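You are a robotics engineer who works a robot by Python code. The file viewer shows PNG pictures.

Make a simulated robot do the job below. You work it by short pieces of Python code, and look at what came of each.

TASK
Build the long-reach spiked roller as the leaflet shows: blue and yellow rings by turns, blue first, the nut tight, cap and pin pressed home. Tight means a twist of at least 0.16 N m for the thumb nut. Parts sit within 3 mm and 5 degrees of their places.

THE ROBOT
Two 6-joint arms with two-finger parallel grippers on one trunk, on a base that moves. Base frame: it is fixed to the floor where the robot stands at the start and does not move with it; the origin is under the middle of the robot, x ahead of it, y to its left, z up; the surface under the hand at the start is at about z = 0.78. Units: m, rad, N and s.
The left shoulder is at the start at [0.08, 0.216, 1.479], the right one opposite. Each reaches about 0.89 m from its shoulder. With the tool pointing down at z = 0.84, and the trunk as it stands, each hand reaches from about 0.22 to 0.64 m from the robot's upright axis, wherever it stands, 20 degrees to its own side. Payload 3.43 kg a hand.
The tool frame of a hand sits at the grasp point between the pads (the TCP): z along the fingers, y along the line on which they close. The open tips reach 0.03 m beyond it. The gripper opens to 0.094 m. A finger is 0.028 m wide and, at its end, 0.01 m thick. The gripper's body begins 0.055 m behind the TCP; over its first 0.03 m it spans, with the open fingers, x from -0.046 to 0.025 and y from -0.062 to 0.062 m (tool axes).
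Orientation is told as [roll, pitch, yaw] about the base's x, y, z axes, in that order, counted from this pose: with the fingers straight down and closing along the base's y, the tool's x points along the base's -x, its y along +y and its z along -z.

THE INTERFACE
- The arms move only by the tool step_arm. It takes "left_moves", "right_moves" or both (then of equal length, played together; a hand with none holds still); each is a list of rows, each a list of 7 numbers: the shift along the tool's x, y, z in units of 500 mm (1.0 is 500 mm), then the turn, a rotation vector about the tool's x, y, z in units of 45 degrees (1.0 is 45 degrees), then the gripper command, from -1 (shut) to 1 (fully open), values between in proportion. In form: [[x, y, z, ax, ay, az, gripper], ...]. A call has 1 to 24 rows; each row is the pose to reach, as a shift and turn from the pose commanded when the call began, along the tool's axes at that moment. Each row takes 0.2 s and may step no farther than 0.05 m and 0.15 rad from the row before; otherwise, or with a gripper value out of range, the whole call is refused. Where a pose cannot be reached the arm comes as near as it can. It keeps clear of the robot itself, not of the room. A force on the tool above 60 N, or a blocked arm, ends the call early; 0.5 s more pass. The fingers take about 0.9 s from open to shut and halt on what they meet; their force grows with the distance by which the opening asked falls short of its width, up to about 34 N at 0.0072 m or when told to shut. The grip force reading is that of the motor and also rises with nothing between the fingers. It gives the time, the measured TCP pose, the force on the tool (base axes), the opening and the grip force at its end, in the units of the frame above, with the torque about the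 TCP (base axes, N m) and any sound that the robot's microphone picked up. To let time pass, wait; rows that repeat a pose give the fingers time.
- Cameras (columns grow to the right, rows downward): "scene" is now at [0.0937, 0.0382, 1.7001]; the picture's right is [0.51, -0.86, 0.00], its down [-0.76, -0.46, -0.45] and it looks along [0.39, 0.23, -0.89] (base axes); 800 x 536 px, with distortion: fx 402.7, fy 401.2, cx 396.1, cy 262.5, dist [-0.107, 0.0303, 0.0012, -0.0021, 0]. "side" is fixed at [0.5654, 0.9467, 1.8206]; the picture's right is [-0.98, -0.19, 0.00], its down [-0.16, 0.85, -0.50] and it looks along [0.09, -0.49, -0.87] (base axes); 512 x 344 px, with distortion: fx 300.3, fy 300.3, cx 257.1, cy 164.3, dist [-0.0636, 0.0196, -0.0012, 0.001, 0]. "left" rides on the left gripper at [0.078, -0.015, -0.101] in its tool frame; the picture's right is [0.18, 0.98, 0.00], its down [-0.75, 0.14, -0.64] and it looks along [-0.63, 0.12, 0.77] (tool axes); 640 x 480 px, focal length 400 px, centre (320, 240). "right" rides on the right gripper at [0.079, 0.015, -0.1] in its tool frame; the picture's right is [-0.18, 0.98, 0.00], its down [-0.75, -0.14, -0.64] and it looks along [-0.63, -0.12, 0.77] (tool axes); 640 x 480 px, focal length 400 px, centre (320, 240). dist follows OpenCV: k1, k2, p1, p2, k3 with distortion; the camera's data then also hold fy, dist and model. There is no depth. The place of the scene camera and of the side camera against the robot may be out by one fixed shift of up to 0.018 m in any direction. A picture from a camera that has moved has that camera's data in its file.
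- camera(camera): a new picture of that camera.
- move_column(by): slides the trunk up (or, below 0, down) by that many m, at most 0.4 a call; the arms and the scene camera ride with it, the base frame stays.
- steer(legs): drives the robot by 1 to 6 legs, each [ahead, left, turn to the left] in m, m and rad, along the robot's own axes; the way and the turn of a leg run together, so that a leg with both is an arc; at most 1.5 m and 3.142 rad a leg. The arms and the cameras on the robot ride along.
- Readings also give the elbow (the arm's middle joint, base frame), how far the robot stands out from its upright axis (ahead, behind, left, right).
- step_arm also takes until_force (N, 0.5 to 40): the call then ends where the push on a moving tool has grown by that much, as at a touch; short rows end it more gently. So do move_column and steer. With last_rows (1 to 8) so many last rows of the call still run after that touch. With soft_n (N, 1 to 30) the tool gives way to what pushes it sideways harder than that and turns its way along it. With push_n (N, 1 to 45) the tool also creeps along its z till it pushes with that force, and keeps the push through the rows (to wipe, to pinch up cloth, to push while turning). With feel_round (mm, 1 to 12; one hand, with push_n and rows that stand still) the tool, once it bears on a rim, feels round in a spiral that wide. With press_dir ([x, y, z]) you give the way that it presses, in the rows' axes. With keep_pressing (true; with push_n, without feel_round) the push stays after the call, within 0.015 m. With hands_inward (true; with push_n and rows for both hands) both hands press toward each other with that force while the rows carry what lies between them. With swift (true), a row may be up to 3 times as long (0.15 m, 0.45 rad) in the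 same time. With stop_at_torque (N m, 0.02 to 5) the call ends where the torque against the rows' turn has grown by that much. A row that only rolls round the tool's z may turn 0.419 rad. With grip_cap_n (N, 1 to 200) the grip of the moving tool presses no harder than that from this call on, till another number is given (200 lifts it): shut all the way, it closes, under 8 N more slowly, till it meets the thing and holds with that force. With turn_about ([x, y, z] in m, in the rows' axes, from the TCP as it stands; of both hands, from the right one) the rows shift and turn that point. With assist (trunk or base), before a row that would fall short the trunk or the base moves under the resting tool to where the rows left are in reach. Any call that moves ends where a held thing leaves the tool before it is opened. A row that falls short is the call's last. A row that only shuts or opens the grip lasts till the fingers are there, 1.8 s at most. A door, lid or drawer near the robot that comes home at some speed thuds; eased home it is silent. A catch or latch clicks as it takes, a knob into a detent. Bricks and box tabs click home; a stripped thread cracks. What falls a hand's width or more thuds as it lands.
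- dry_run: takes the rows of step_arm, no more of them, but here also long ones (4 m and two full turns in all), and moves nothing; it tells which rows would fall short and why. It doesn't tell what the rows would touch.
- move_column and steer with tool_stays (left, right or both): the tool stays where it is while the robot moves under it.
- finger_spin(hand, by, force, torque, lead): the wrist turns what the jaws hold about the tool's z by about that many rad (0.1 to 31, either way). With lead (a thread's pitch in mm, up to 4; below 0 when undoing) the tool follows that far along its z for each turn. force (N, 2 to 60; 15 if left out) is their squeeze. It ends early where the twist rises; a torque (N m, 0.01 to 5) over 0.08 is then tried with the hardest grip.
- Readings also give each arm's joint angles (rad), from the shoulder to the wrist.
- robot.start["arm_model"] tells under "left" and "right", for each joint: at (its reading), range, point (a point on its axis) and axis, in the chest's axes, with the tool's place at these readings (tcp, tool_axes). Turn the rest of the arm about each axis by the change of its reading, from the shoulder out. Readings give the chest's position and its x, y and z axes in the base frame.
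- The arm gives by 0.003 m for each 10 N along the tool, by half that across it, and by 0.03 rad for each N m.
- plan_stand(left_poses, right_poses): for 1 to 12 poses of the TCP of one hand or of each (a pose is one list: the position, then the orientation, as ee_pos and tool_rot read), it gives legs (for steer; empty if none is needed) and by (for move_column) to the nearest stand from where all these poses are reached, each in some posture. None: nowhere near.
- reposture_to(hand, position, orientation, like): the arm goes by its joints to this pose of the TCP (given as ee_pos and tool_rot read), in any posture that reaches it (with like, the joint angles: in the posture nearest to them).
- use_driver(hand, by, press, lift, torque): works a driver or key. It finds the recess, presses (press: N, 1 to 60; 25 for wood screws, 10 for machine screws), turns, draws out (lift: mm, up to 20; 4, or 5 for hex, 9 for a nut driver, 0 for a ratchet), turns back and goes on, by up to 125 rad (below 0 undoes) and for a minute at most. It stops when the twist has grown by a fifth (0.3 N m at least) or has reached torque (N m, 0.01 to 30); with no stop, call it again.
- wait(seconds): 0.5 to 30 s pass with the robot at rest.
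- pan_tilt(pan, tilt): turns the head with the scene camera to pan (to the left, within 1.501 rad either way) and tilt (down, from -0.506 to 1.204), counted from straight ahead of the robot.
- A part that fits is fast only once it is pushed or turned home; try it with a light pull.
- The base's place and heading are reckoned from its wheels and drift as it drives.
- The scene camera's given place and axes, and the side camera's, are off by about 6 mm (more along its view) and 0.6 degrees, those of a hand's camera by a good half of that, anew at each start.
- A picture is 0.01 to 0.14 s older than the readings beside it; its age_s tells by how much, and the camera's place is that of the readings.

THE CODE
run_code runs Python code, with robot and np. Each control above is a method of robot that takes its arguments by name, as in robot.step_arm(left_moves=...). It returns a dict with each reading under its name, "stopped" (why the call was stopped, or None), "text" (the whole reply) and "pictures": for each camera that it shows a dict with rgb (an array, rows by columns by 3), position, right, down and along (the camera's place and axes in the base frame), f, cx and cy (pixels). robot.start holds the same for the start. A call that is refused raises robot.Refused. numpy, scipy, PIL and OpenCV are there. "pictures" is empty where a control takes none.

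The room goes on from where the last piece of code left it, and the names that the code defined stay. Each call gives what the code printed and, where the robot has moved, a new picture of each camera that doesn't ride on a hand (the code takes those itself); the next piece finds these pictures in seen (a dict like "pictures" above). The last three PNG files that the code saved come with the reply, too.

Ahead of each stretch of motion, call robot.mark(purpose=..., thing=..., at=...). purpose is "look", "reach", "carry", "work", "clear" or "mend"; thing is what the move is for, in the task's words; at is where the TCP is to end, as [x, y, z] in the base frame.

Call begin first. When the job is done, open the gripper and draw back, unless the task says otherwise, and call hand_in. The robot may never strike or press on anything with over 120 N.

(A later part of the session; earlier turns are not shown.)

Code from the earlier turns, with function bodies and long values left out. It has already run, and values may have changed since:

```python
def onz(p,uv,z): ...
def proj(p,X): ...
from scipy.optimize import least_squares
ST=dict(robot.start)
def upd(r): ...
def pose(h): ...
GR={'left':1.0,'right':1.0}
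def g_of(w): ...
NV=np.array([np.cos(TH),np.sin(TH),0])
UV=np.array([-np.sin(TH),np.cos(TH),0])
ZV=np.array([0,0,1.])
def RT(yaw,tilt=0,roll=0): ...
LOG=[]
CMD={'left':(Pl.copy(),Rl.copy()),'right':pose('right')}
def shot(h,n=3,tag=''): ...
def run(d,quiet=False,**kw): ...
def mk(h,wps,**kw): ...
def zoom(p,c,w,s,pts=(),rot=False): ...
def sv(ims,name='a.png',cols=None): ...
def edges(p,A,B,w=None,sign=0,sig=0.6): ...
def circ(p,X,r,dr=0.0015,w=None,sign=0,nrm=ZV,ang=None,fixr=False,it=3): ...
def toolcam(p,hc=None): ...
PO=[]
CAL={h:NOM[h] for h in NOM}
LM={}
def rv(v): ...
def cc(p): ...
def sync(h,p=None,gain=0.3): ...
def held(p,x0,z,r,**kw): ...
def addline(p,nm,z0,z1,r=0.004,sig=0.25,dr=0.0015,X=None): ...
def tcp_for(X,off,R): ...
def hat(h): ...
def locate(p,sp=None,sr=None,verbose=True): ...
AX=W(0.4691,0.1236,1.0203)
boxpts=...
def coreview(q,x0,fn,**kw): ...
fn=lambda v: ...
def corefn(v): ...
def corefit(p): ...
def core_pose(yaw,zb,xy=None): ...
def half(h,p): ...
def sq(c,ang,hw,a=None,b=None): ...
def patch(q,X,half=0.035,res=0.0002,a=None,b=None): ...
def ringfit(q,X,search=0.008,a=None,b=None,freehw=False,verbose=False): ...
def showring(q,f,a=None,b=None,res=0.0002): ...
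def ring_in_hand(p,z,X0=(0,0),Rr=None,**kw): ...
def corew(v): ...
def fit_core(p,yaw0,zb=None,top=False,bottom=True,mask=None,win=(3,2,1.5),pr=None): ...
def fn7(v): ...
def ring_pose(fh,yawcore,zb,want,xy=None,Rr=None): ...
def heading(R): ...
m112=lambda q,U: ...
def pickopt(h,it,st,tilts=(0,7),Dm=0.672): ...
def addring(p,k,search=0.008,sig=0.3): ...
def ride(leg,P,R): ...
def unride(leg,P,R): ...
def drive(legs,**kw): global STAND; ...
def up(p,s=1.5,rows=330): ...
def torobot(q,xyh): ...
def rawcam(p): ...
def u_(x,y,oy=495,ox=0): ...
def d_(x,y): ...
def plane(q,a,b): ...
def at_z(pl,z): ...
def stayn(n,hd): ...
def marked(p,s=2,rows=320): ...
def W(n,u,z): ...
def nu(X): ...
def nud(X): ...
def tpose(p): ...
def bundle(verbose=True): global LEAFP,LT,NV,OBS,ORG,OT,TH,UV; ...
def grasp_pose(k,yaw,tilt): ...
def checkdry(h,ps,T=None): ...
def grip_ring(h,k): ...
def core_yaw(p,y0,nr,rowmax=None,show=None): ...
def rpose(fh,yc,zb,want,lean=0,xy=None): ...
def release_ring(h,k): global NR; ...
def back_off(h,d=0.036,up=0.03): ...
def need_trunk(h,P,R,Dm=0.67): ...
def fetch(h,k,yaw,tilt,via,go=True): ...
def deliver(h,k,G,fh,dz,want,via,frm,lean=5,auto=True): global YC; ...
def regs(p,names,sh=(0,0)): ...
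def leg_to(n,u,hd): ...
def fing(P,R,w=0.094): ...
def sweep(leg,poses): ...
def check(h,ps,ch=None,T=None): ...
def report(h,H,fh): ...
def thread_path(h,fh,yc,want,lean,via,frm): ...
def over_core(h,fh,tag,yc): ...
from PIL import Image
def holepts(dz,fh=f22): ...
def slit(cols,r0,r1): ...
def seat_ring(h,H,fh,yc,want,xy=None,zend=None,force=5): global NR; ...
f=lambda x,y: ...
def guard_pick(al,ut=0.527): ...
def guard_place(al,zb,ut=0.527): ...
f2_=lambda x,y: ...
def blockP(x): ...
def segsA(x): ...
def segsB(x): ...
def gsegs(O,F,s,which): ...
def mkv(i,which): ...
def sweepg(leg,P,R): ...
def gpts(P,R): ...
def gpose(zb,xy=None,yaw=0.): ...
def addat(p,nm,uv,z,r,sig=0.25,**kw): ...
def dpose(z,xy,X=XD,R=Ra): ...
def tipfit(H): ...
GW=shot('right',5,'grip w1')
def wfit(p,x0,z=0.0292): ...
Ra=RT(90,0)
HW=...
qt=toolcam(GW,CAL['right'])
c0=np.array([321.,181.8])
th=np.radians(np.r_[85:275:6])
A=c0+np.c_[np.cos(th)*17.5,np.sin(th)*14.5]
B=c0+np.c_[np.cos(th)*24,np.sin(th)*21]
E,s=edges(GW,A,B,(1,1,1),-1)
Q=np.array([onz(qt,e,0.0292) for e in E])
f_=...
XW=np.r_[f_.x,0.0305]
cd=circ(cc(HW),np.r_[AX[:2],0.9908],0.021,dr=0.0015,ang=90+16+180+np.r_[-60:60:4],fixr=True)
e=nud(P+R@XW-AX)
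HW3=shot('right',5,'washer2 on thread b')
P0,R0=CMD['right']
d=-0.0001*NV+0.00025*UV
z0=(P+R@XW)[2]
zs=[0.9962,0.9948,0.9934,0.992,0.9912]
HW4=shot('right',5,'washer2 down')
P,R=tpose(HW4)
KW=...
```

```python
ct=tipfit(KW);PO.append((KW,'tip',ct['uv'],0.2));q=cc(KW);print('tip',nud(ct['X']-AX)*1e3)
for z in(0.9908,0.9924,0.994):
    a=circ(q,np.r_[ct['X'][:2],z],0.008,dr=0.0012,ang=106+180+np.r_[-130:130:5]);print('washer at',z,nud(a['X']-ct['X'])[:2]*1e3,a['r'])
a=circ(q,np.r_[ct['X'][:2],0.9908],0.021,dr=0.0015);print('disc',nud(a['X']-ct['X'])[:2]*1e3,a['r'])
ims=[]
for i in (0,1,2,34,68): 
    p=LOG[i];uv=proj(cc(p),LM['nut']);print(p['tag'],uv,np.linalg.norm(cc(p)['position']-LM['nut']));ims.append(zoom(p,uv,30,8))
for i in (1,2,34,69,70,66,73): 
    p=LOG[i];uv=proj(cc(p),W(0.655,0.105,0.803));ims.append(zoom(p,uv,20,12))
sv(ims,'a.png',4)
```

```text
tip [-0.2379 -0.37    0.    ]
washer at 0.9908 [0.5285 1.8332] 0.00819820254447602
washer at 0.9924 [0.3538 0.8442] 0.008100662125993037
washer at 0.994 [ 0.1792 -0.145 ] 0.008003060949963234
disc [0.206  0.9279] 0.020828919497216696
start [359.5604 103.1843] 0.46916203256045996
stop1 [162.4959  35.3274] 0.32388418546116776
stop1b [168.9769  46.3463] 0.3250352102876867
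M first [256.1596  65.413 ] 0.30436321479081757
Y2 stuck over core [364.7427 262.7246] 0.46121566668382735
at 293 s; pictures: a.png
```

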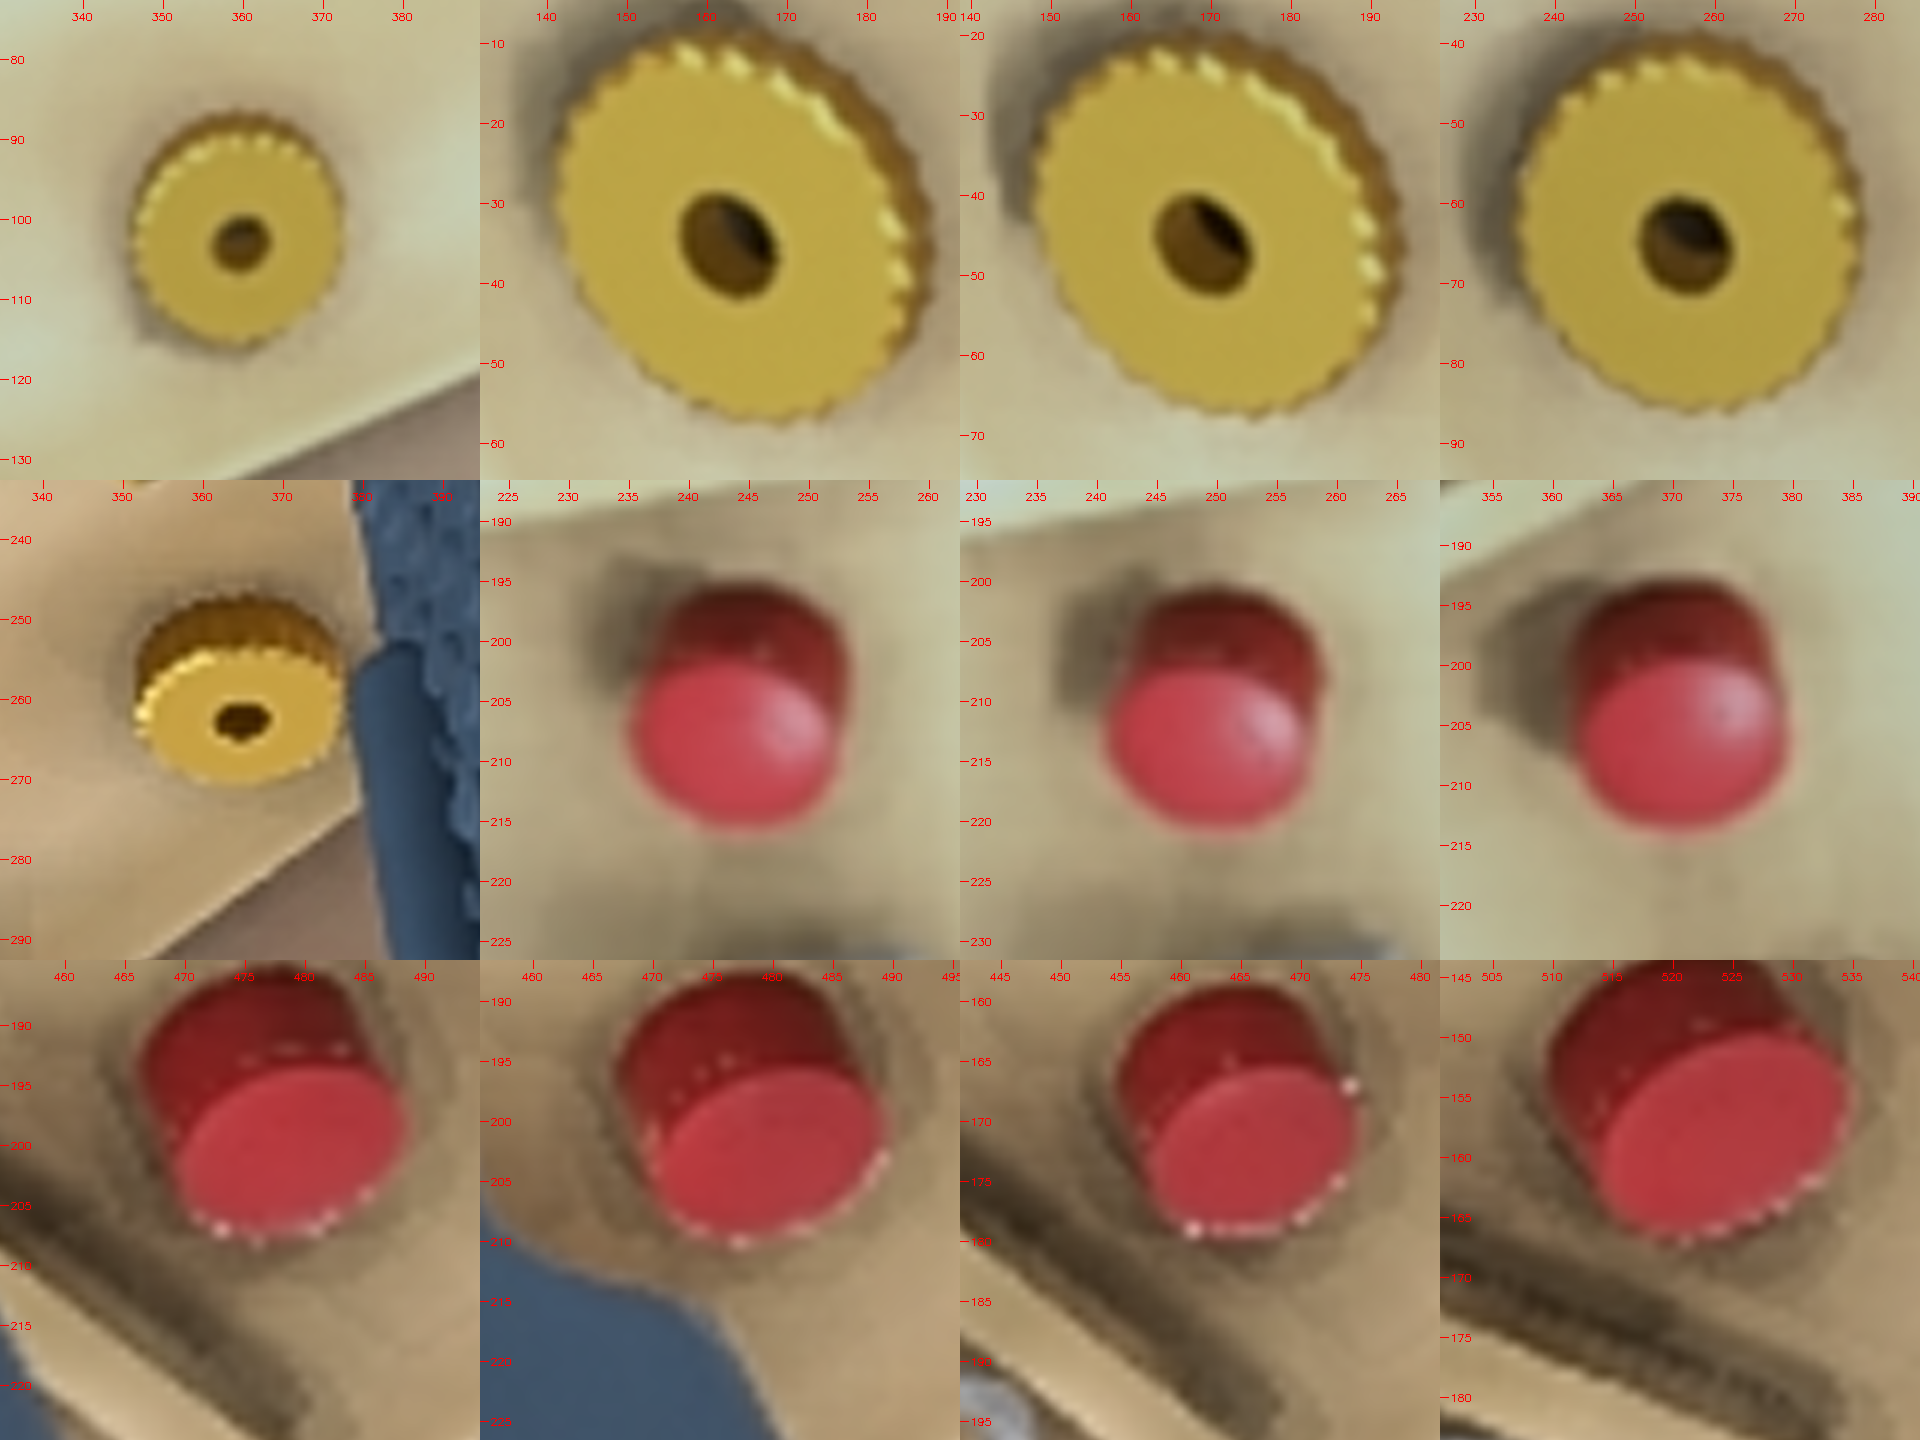

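```python
half('right',KW)
Rn=RT(130,0);Pn=np.r_[LM['nut'][:2],0.8205];print(need_trunk('right',Pn,Rn))
P0,R0=CMD['right']
ps=mk('right',[(P0+ZV*0.048,R0,None),(W(0.535,0.085,1.06),RT(97,1),g_of(0.044)),(W(0.655,-0.028,0.93),RT(126,0),None),(Pn+ZV*0.025,Rn,None)],blend=0.015)
print([nu(p[0]).round(3).tolist() for p in ps[:4]])
if checkdry('right',ps):
    robot.mark(purpose='reach',thing='thumb nut',at=Pn.tolist())
    r=run({'right':ps});N2=shot('right',4,'pre nut')
    cn=addat(N2,'nut',proj(cc(N2),LM['nut']),0.8004,0.004,dr=0.002,w=(1,1,0),sign=1);print(nu(cn['X']),'tcp',nu(tpose(N2)[0]),np.degrees(nud(tpose(N2)[1][:,2])[:2]))
    sv([zoom(N2,(318,150),90,6,cn['E'])])
```

```text
0
[[0.469, 0.117, 1.045], [0.482, 0.111, 1.068], [0.516, 0.094, 1.063], [0.545, 0.076, 1.049]]
rows 12 leaflet clearance 0.079 at 0 max dq 0.16 q_end [-0.04  0.41  0.    0.84  0.   -1.24 -1.53]
t 295.4 stopped: None
  right [0.641, 0.1499, 0.8444] [ -0.1   0.2 146.6] F [-0.5, 0.5, 1.2] T [0.03, 0.01, -0.03] open 0.0442 ff 0.2
  >> ["right joints allow a turn about the tool's z of: [4.538, -1.396]", 'stops so far: 1']
  pre nut nut [312.5 148.9] 4.01 0.04
[ 0.669  -0.0401  0.8004] tcp [ 0.6678 -0.0416  0.8447] [ 0.0192 -0.0895]
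at 295 s; pictures: scene, side, a.png
```

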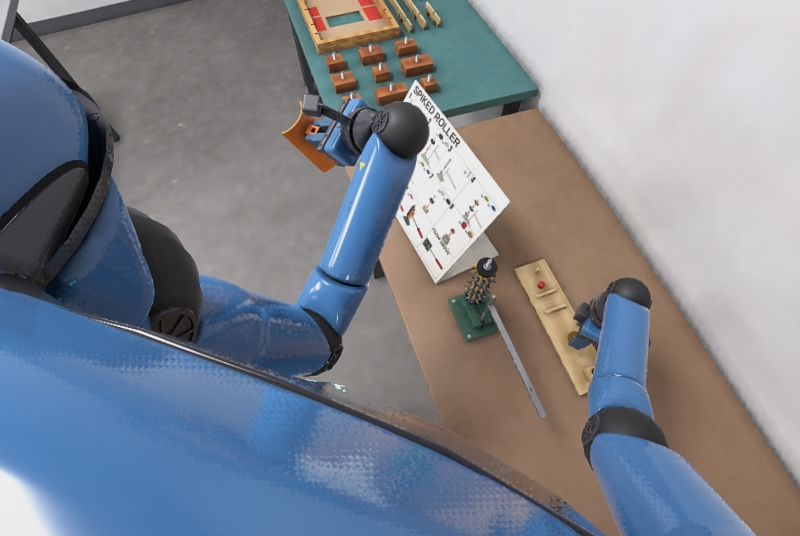

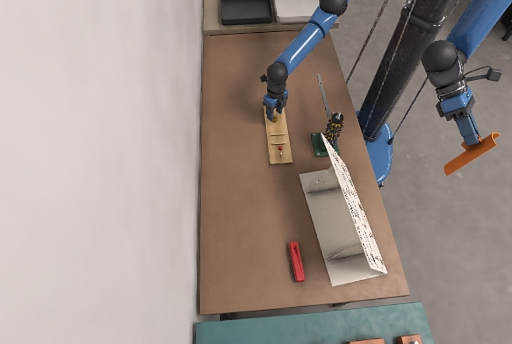

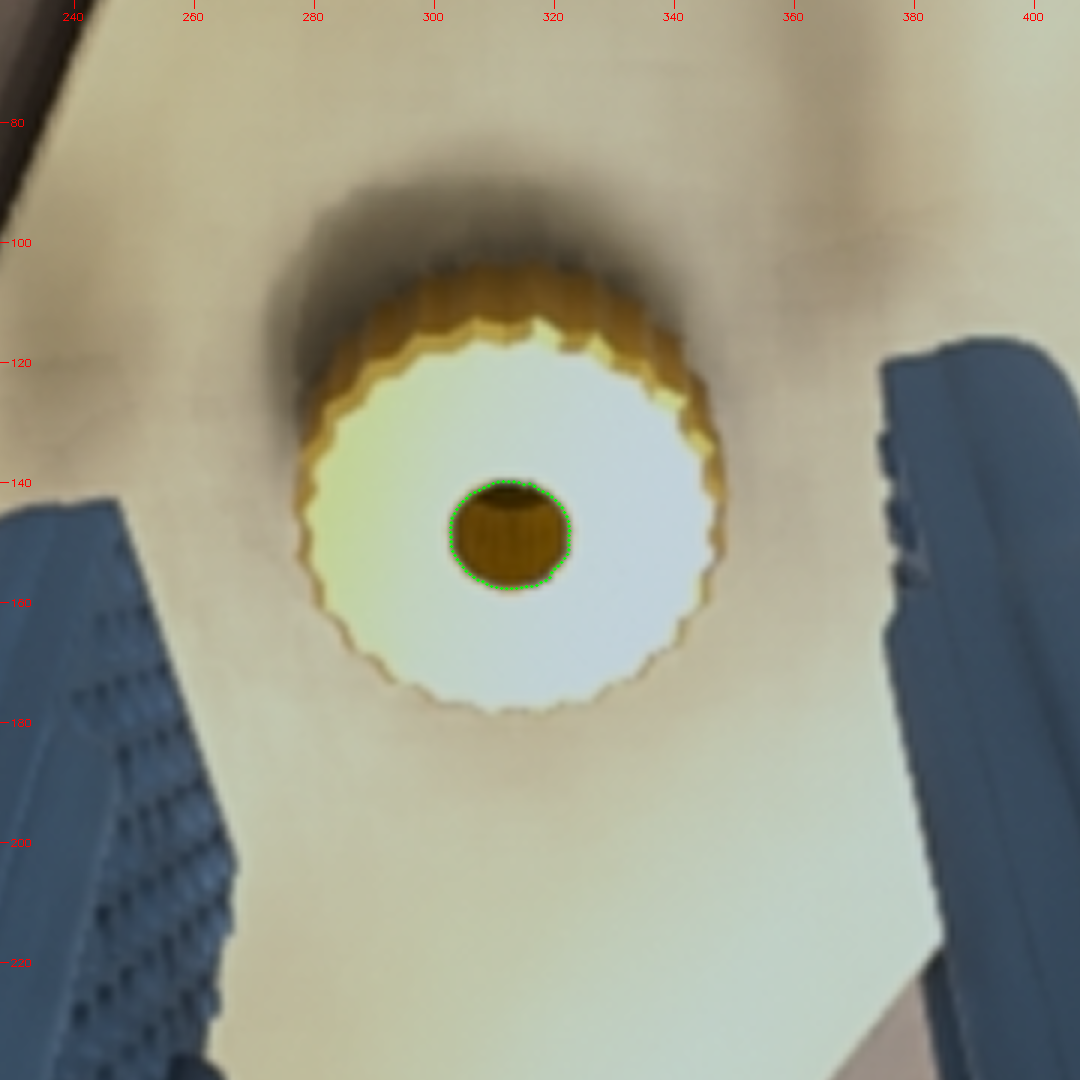

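```python
sync('right',N2,gain=0.5)
Pn=np.r_[cn['X'][:2],0.8205]
r=run({'right':[(Pn+ZV*0.012,Rn,g_of(0.042)),(Pn+ZV*0.003,Rn,g_of(0.04)),(Pn,Rn,g_of(0.04))]},quiet=True)
N3=shot('right',4,'at nut');P,R=tpose(N3);zt=P[2]-0.8003
a=held(N3,(0,0),zt,0.004,dr=0.002,w=(1,1,1),sign=1);print(nu(P),a['X']*1e3,a['r'],np.degrees(nud(R[:,2])[:2]))
d=R@np.array([a['X'][0],a['X'][1],0])*0.6 if np.linalg.norm(a['X'][:2])>0.0004 else np.zeros(3)
r=run({'right':[(Pn+d,Rn,-1.)]},grip_cap_n=20)
GN=shot('right',5,'grip nut');P,R=tpose(GN);zt=P[2]-0.8003
an=held(GN,(0,0),zt,0.004,dr=0.002,w=(1,1,1),sign=1);print(nu(P),an['X']*1e3,an['r'],np.degrees(nud(R[:,2])[:2]))
sv([zoom(GN,(318,175),70,7,an['E'])])
```

```text
[ 0.669  -0.0396  0.822 ] [-0.1364 -0.4227 21.6823] 0.00405199876186767 [-0.1668 -0.2494]
t 298.0 stopped: None
  right [0.6424, 0.1521, 0.8221] [  0.1  -0.2 146.7] F [-0.6, -0.8, -0.1] T [0.0, -0.04, 0.02] open 0.028 ff 19.7
  >> ["right joints allow a turn about the tool's z of: [4.538, -1.396]", 'stops so far: 1']
[ 0.6692 -0.04    0.8218] [-0.4894 -0.0899 21.4877] 0.004080643164369147 [-0.1916  0.0452]
at 298 s; pictures: scene, side, a.png
```

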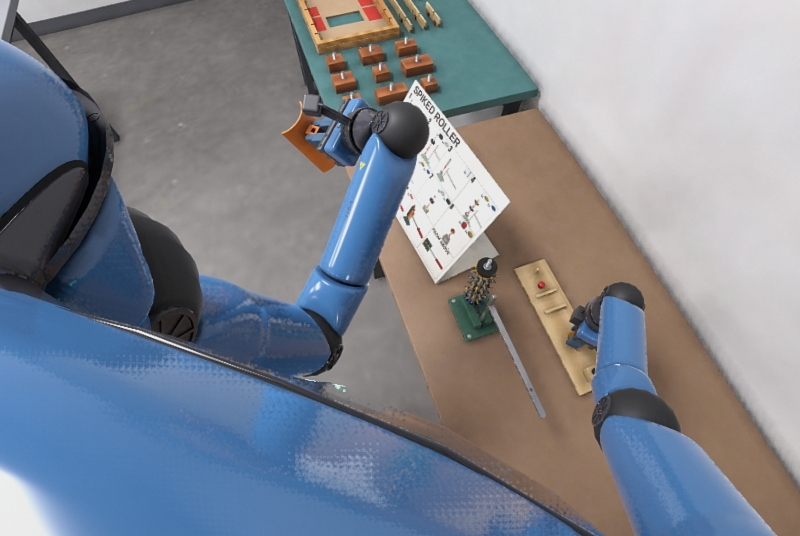

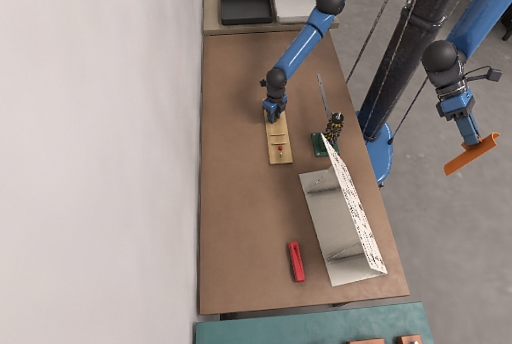

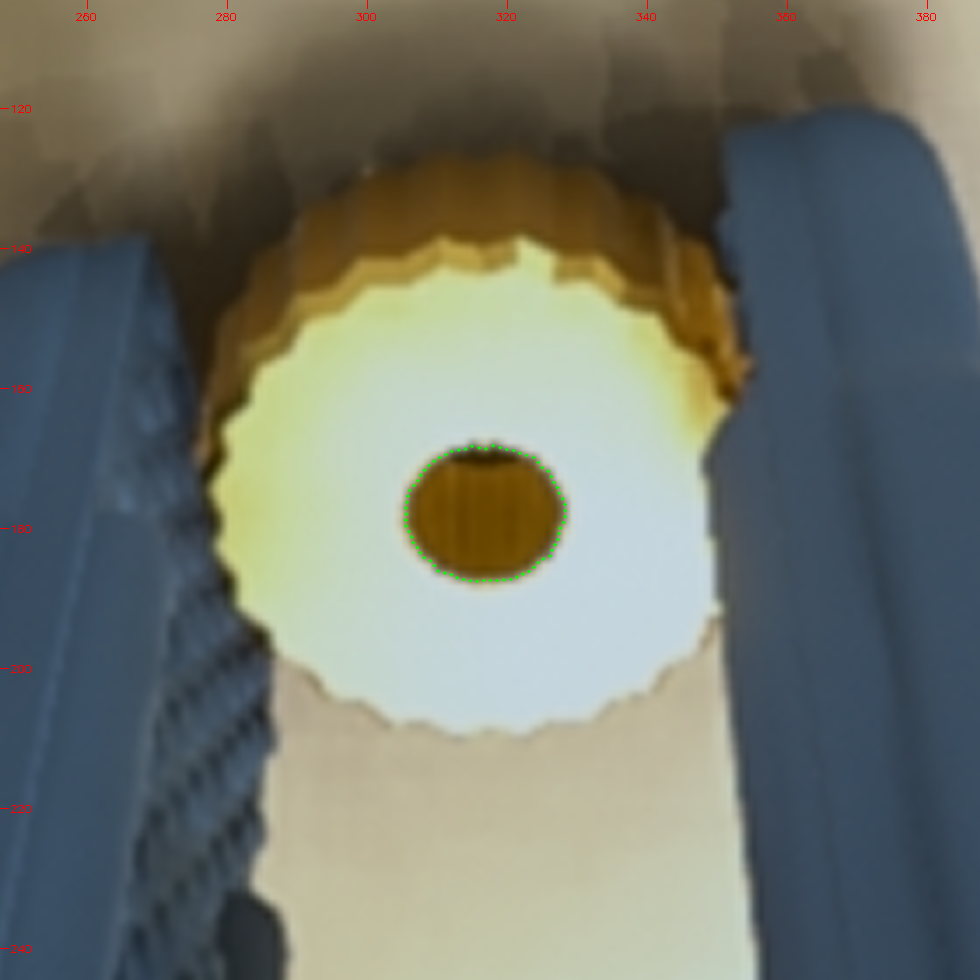

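```python
XN=np.array([an['X'][0],an['X'][1],0.0338])
half('right',GN)
Ra=RT(190,0);Ph=tcp_for(AX+ZV*0.004,XN,Ra);P0,R0=CMD['right']
dirn=(P0-Ph)*[1,1,0];dirn/=np.linalg.norm(dirn)
ps=mk('right',[(P0+ZV*0.06,RT(135,0),None),(W(0.58,0.03,1.03),RT(170,2),None),(Ph+ZV*0.008+dirn*0.04,Ra,None),(Ph+ZV*0.003,Ra,None),(Ph,Ra,None)],blend=0.02)
print([nu(p[0]).round(3).tolist() for p in ps[-5:]])
if checkdry('right',ps):
    robot.mark(purpose='carry',thing='thumb nut',at=Ph.tolist())
    r=run({'right':ps});HN=shot('right',5,'nut over tip');q=cc(HN);P,R=tpose(HN)
    print('pred',nud(P+R@XN-AX)*1e3,{k:proj(q,LM[k]).round().tolist() for k in('post','sA','sB','sC','sD','bh')})
    Image.fromarray(HN['rgb']).resize((1280,960),Image.LANCZOS).save('a.png')
```

```text
[[0.557, 0.05, 1.041], [0.53, 0.073, 1.053], [0.503, 0.096, 1.064], [0.48, 0.115, 1.063], [0.47, 0.124, 1.059]]
rows 12 leaflet clearance 0.092 at 8 max dq 0.22 q_end [-0.57  0.44  0.    1.46 -0.   -1.91 -2.04]
t 301.0 stopped: None
  right [0.4032, 0.2507, 1.0592] [   0.2   -0.2 -153.5] F [0.1, 0.3, -0.7] T [0.01, -0.01, 0.01] open 0.0279 ff 19.7
  >> ["right joints allow a turn about the tool's z of: [4.887, -0.873]", 'stops so far: 1']
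pred [-0.3628  1.025   4.492 ] {'post': [419.0, 90.0], 'sA': [290.0, -34.0], 'sB': [297.0, 69.0], 'sC': [414.0, -39.0], 'sD': [404.0, 65.0], 'bh': [731.0, 54.0]}
at 301 s; pictures: scene, side, a.png
```

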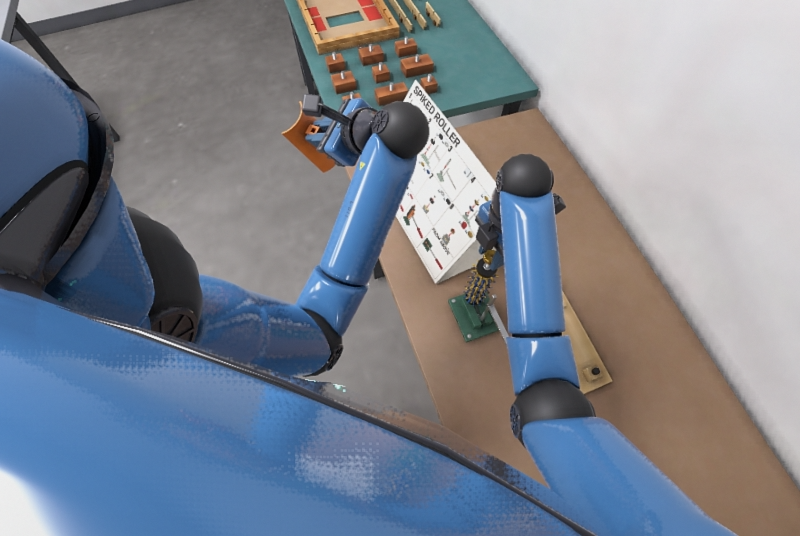

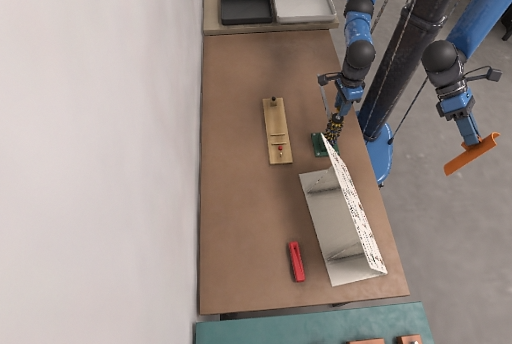

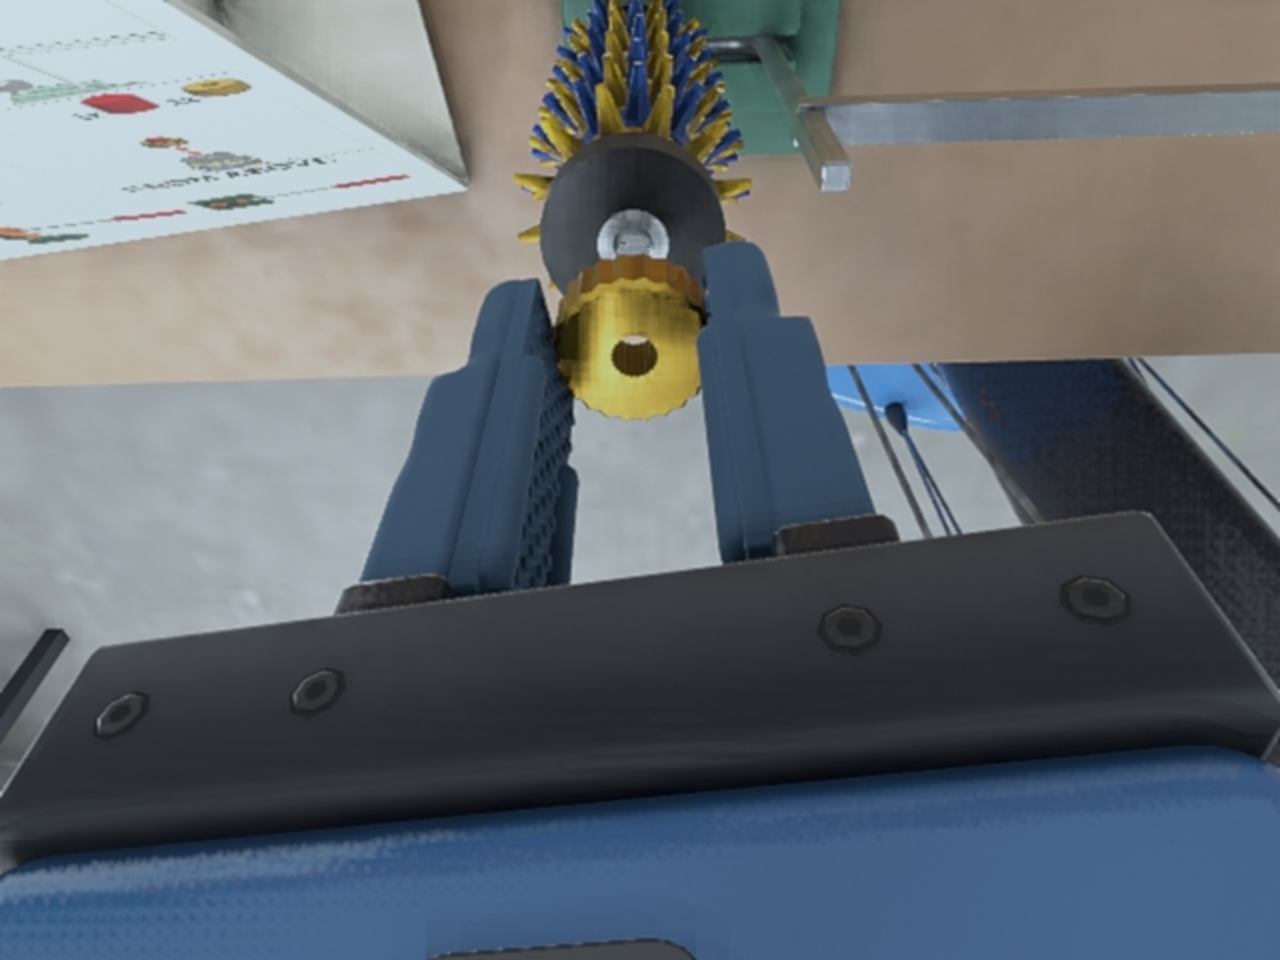

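```python
hdn=heading(R)+16+180
a=circ(q,np.r_[AX[:2],0.9937],0.008,dr=0.0015,ang=hdn+np.r_[-100:100:5],w=(1,1,1),sign=-1,fixr=True);print('washer',nud(a['X']-AX)*1e3,a['res'])
b=circ(q,np.r_[AX[:2],0.992],0.021,dr=0.0015,ang=hdn+np.r_[-100:100:4]);print('disc',nud(b['X']-AX)*1e3,b['r'],b['res'])
cp=circ(q,LM['post'],0.0032,dr=0.001)
an2=held(HN,XN,0.0215,0.004,dr=0.001,w=(1,1,1),sign=1,ang=None);print(an2['X'],an['X'])
pts=[proj(q,x) for x in boxpts(LM['post'],0.5,0.003,LM['post'][2],LM['post'][2])[:4]]
sv([zoom(HN,(318,115),55,8,list(a['E'])+list(b['E'])),zoom(HN,(412,65),40,11,pts)])
print('nut underside - washer',nud(P+R@XN-a['X'])*1e3,'tilt',np.degrees(nud(R[:,2])[:2]))
```

```text
washer [  1.2705   1.2736 -27.1419] 0.05214080748419321
disc [  1.1106   1.435  -28.8419] 0.020745569204822727 0.04183375559902759
[-0.0005 -0.0001  0.0215] [-0.0005 -0.0001  0.0215]
nut underside - washer [-1.6334 -0.2486 31.6339] tilt [-0.1728 -0.1902]
at 301 s; pictures: a.png
```

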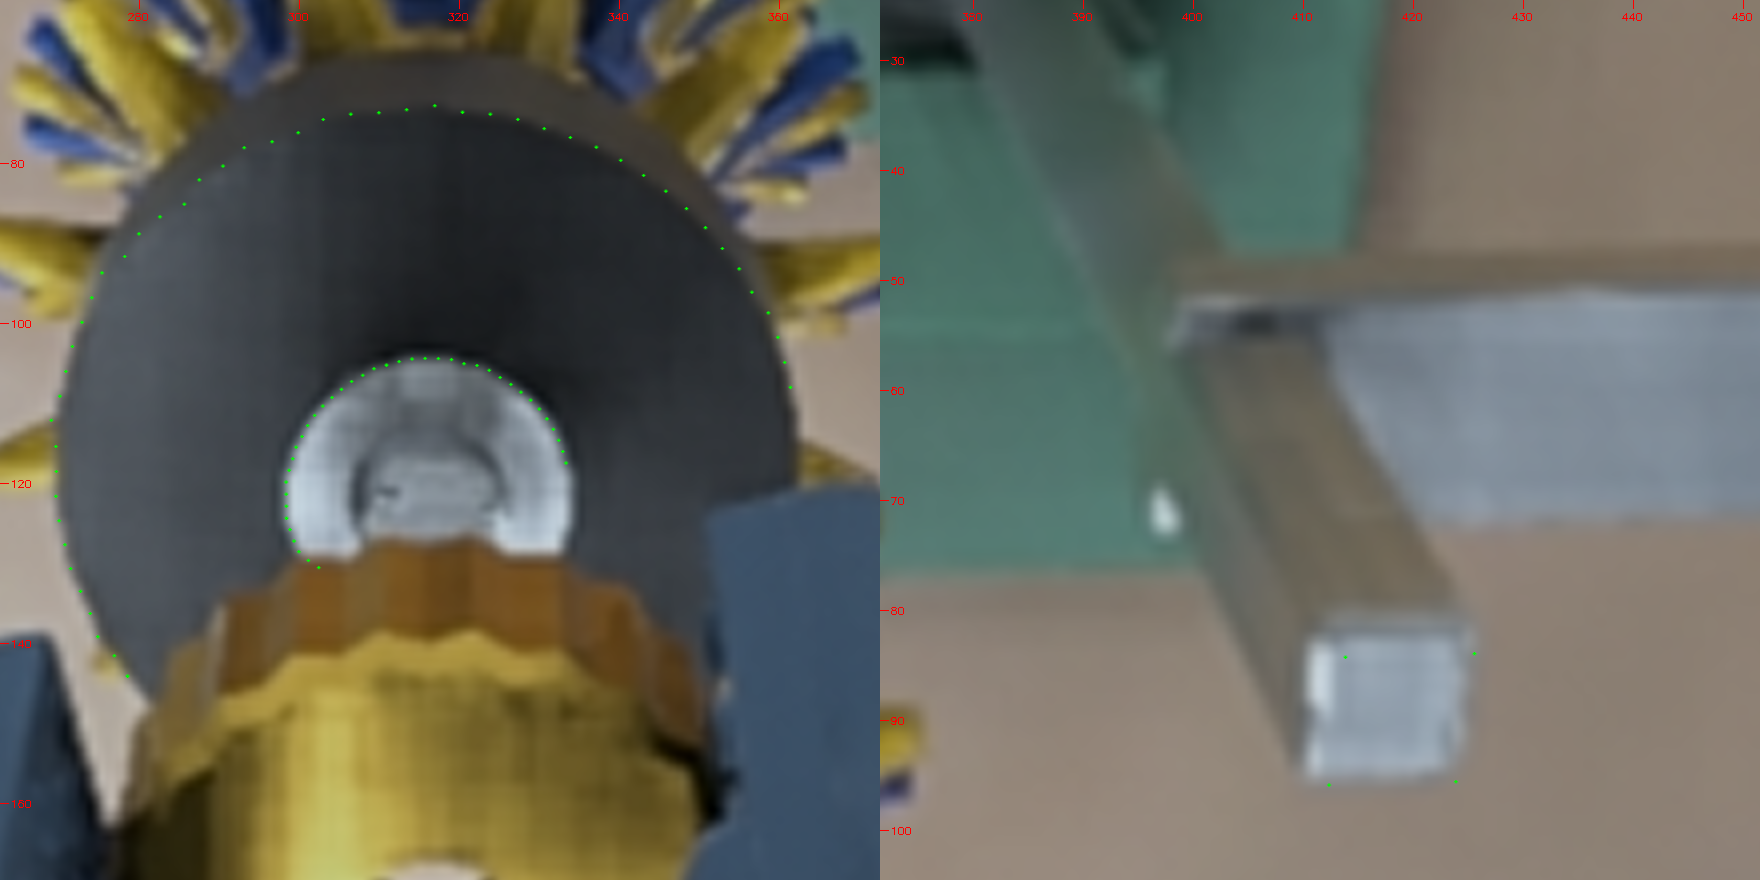

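```python
sync('right',HN,gain=0.5)
xyN=AX+0.0010*NV+0.0012*UV
zs=[1.0238,1.0222,1.0208,1.0195,1.018,1.0165,1.015,1.013]
r=run({'right':[(*dpose(z,xyN,XN,Ra),-1.) for z in zs]},until_force=3)
HN2=shot('right',5,'nut on tip');q=cc(HN2);P,R=tpose(HN2)
def wash(H):
    q=cc(H);P,R=tpose(H);hdn=heading(R)+180
    b=circ(q,np.r_[AX[:2],0.992],0.021,dr=0.002,ang=hdn+16+np.r_[-75:75:4]);b=circ(q,b['X'],0.0208,dr=0.0008,ang=hdn+16+np.r_[-75:75:4],fixr=True);return b
b=wash(HN2);print('underside - tip',nud(P+R@XN-AX)*1e3,'- disc',nud(P+R@XN-b['X'])[:2]*1e3,b['res'],'tilt',np.degrees(nud(R[:,2])[:2]),r['text'][-200:])
sv([zoom(HN2,(318,150),70,7,b['E'])])
```

```text
t 302.7 stopped: stopped in row 6 (right hand): the force on the tool changed by as much as was asked; the commanded pose now lies on the row's line, as far along as the tool got
  right [0.4053, 0.2524, 1.0538] [   0.2   -0.2 -153.6] F [0.7, 0.1, -0.3] T [-0.04, -0.01, -0.01] open 0.0279 ff 19.5
  >> ["right joints allow a turn about the tool's z of: [5.061, -0.873]", 'stops so far: 1', "stopped in row 6 (right hand): the force on the tool changed by as much as was asked; the commanded pose now lies on the row's line, as far along as the tool got"]
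underside - tip [ 1.0803  0.524  -1.4571] - disc [0.5416 0.1226] 0.056207249613214966 tilt [-0.2107 -0.2932] , tilt: [0.541, 1.101]
stops so far: 1
stopped in row 6 (right hand): the force on the tool changed by as much as was asked; the commanded pose now lies on the row's line, as far along as the tool got
at 303 s; pictures: scene, side, a.png
```

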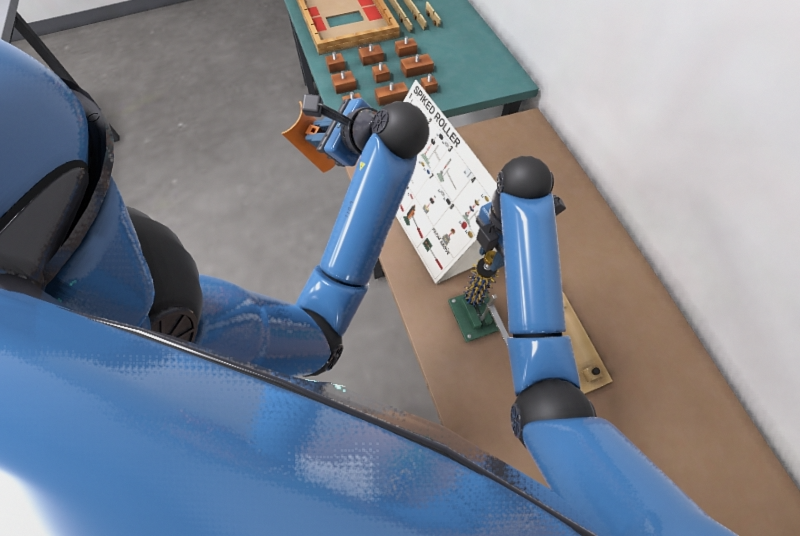

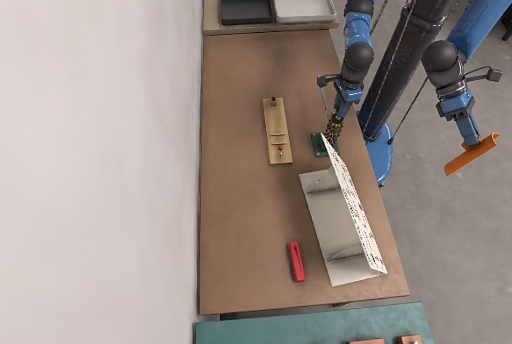

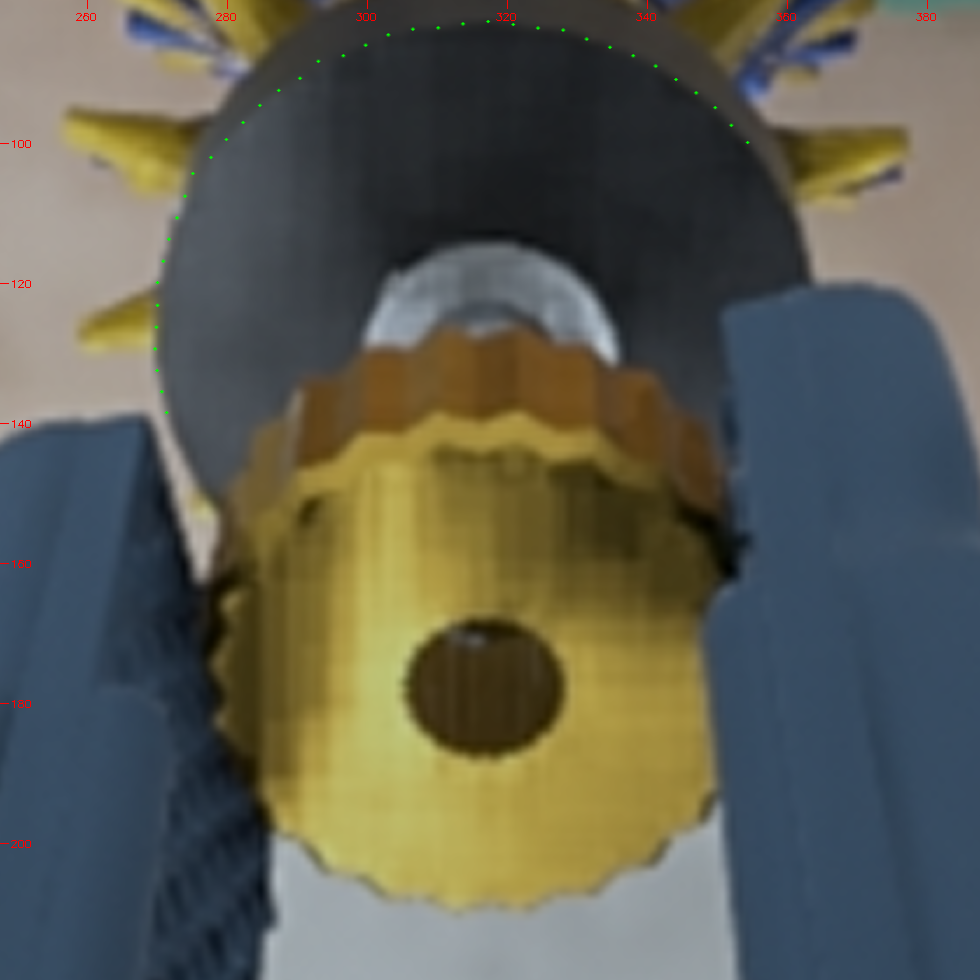

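```python
robot.mark(purpose='work',thing='thumb nut',at=(AX+ZV*0.007).tolist())
P0,R0=CMD['right'];d=-0.0007*NV-0.0001*UV
angs=[0.1,0.24]+list(np.linspace(0.24,4.85,14)[1:])
ps=[(P0+d*min(1,(i+1)/2),R0@rv(np.array([0,0,a])),-1.) for i,a in enumerate(angs)]
z0=pose('right')[0][2]
r=run({'right':ps},push_n=4,stop_at_torque=0.15)
print(r['text'][:700])
HN3=shot('right',5,'nut started');P,R=tpose(HN3);print('dz',(pose('right')[0][2]-z0)*1e3,'underside - tip',nud(P+R@XN-AX)*1e3,heading(R))
an3=held(HN3,XN,0.0215,0.004,dr=0.001,w=(1,1,1),sign=1);print(an3['X'])
sv([zoom(HN3,(318,150),70,7,an3['E'])])
```

```text
t 306.4 stopped: None
  right [0.4026, 0.2508, 1.0321] [ -0.1   0.1 -71.4] F [-2.2, -2.7, 6.0] T [-0.03, 0.01, 0.02] open 0.0279 ff 20.0
  >> ["right joints allow a turn about the tool's z of: [0.175, -5.76]", 'stops so far: 1']
time: 306.4
left_ee_pos: [0.1034, 0.4051, 1.2097]
left_tool_rot: [0.516, 0.875, -0.107]
left_wrist_force: [0.5, -0.5, -0.8]
left_torque: [-0.02, -0.01, -0.03]
left_opening: 0.0174
left_finger_force: 27.3
left_joint angles: [0.026, 0.148, 0.0, 2.108, -0.991, -1.801, -1.857]
left_elbow: [0.0895, 0.0604, 1.1552]
right_ee_pos: [0.4026, 0.2508, 1.0321]
right_tool_rot: [-0.002, 0.001, -1.246]
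right_wrist_force: [-2.2, -2.7, 6.0]
right_torque: [-0.03, 0.01, 0.02]
right_opening: 0.0279
right_finger_force: 20.0
right_joint angles: [-0.574, 0.433, 0.0, 1.396, 0.002, -1.829, 2.817]
right_elbow: [0.4045, -0.0674, 1.1914]
right joints allow a turn about the tool's z of: [0.175, -5.76]
trunk travel left (
dz -21.700000000000053 underside - tip [  0.8221   0.5837 -22.2528] -88.13870016967832
[-0.0003  0.0008  0.0215]
at 306 s; pictures: scene, side, a.png
```

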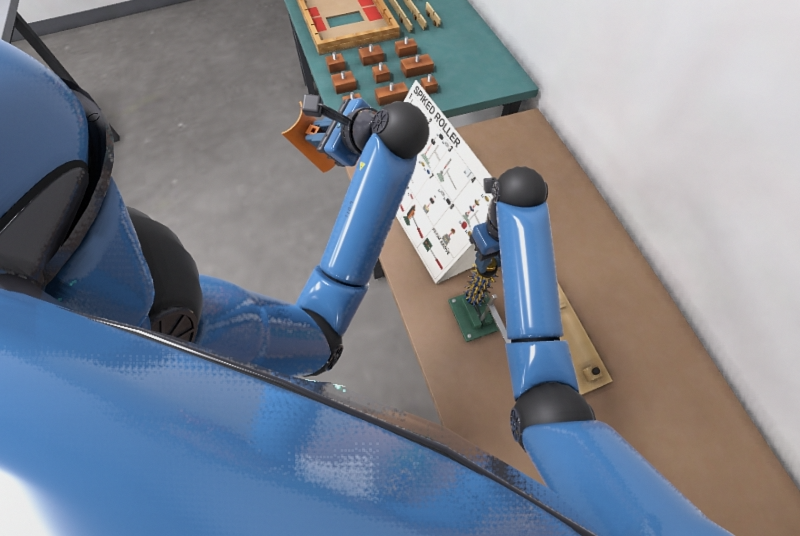

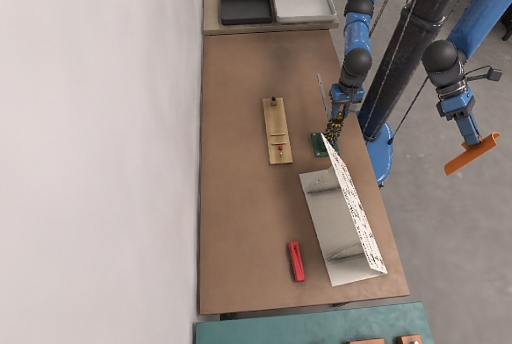

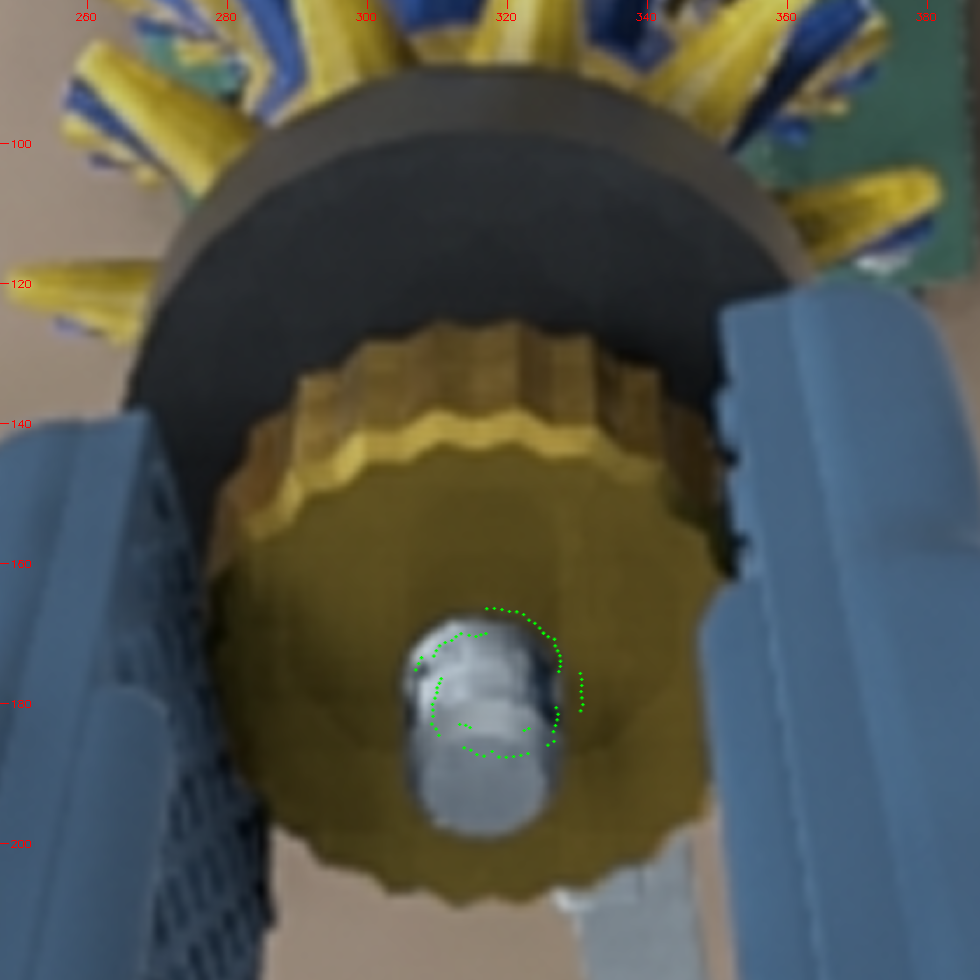

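```python
z0=pose('right')[0][2]
r=upd(robot.finger_spin(hand='right',by=31,force=15,torque=0.22,lead=1.25))
CMD['right']=pose('right');GR['right']=g_of(ST['right_opening'])
print('\n'.join(l for l in r['text'].split('\n') if not l.startswith('left')));print('dz',(pose('right')[0][2]-z0)*1e3)
HN4=shot('right',5,'nut spun');P,R=tpose(HN4);print(heading(R))
sv([zoom(HN4,(318,160),80,7)])
```

```text
time: 374.4
right_ee_pos: [0.4041, 0.2498, 1.0276]
right_tool_rot: [-0.004, -0.001, -1.084]
right_wrist_force: [-0.3, -0.4, 0.6]
right_mean force: [-0.22, -0.54, -0.79]
right_torque: [0.02, -0.01, -0.03]
right_opening: 0.0439
right_finger_force: 0.1
right_joint angles: [-0.574, 0.429, 0.0, 1.389, 0.003, -1.822, 2.655]
right_elbow: [0.4029, -0.0668, 1.1918]
trunk travel left (down, up): [-0.837, 0.003]
robot x, y, heading: [0.1798, -0.1966, 0.997]
stands out: [0.576, 0.404, 0.426, 0.344]
chest position: [0.1791, -0.2, 1.5061]
chest axes: [[0.5438, 0.8392, -0.0003], [-0.8392, 0.5438, -0.0001], [0.0, 0.0003, 1.0]]
head pan, tilt: [0.541, 1.101]
stops so far: 1
fingers rolled: 18.675
strokes: 7
dz -4.4999999999999485
-78.85930439516514
at 374 s; pictures: scene, side, a.png
```

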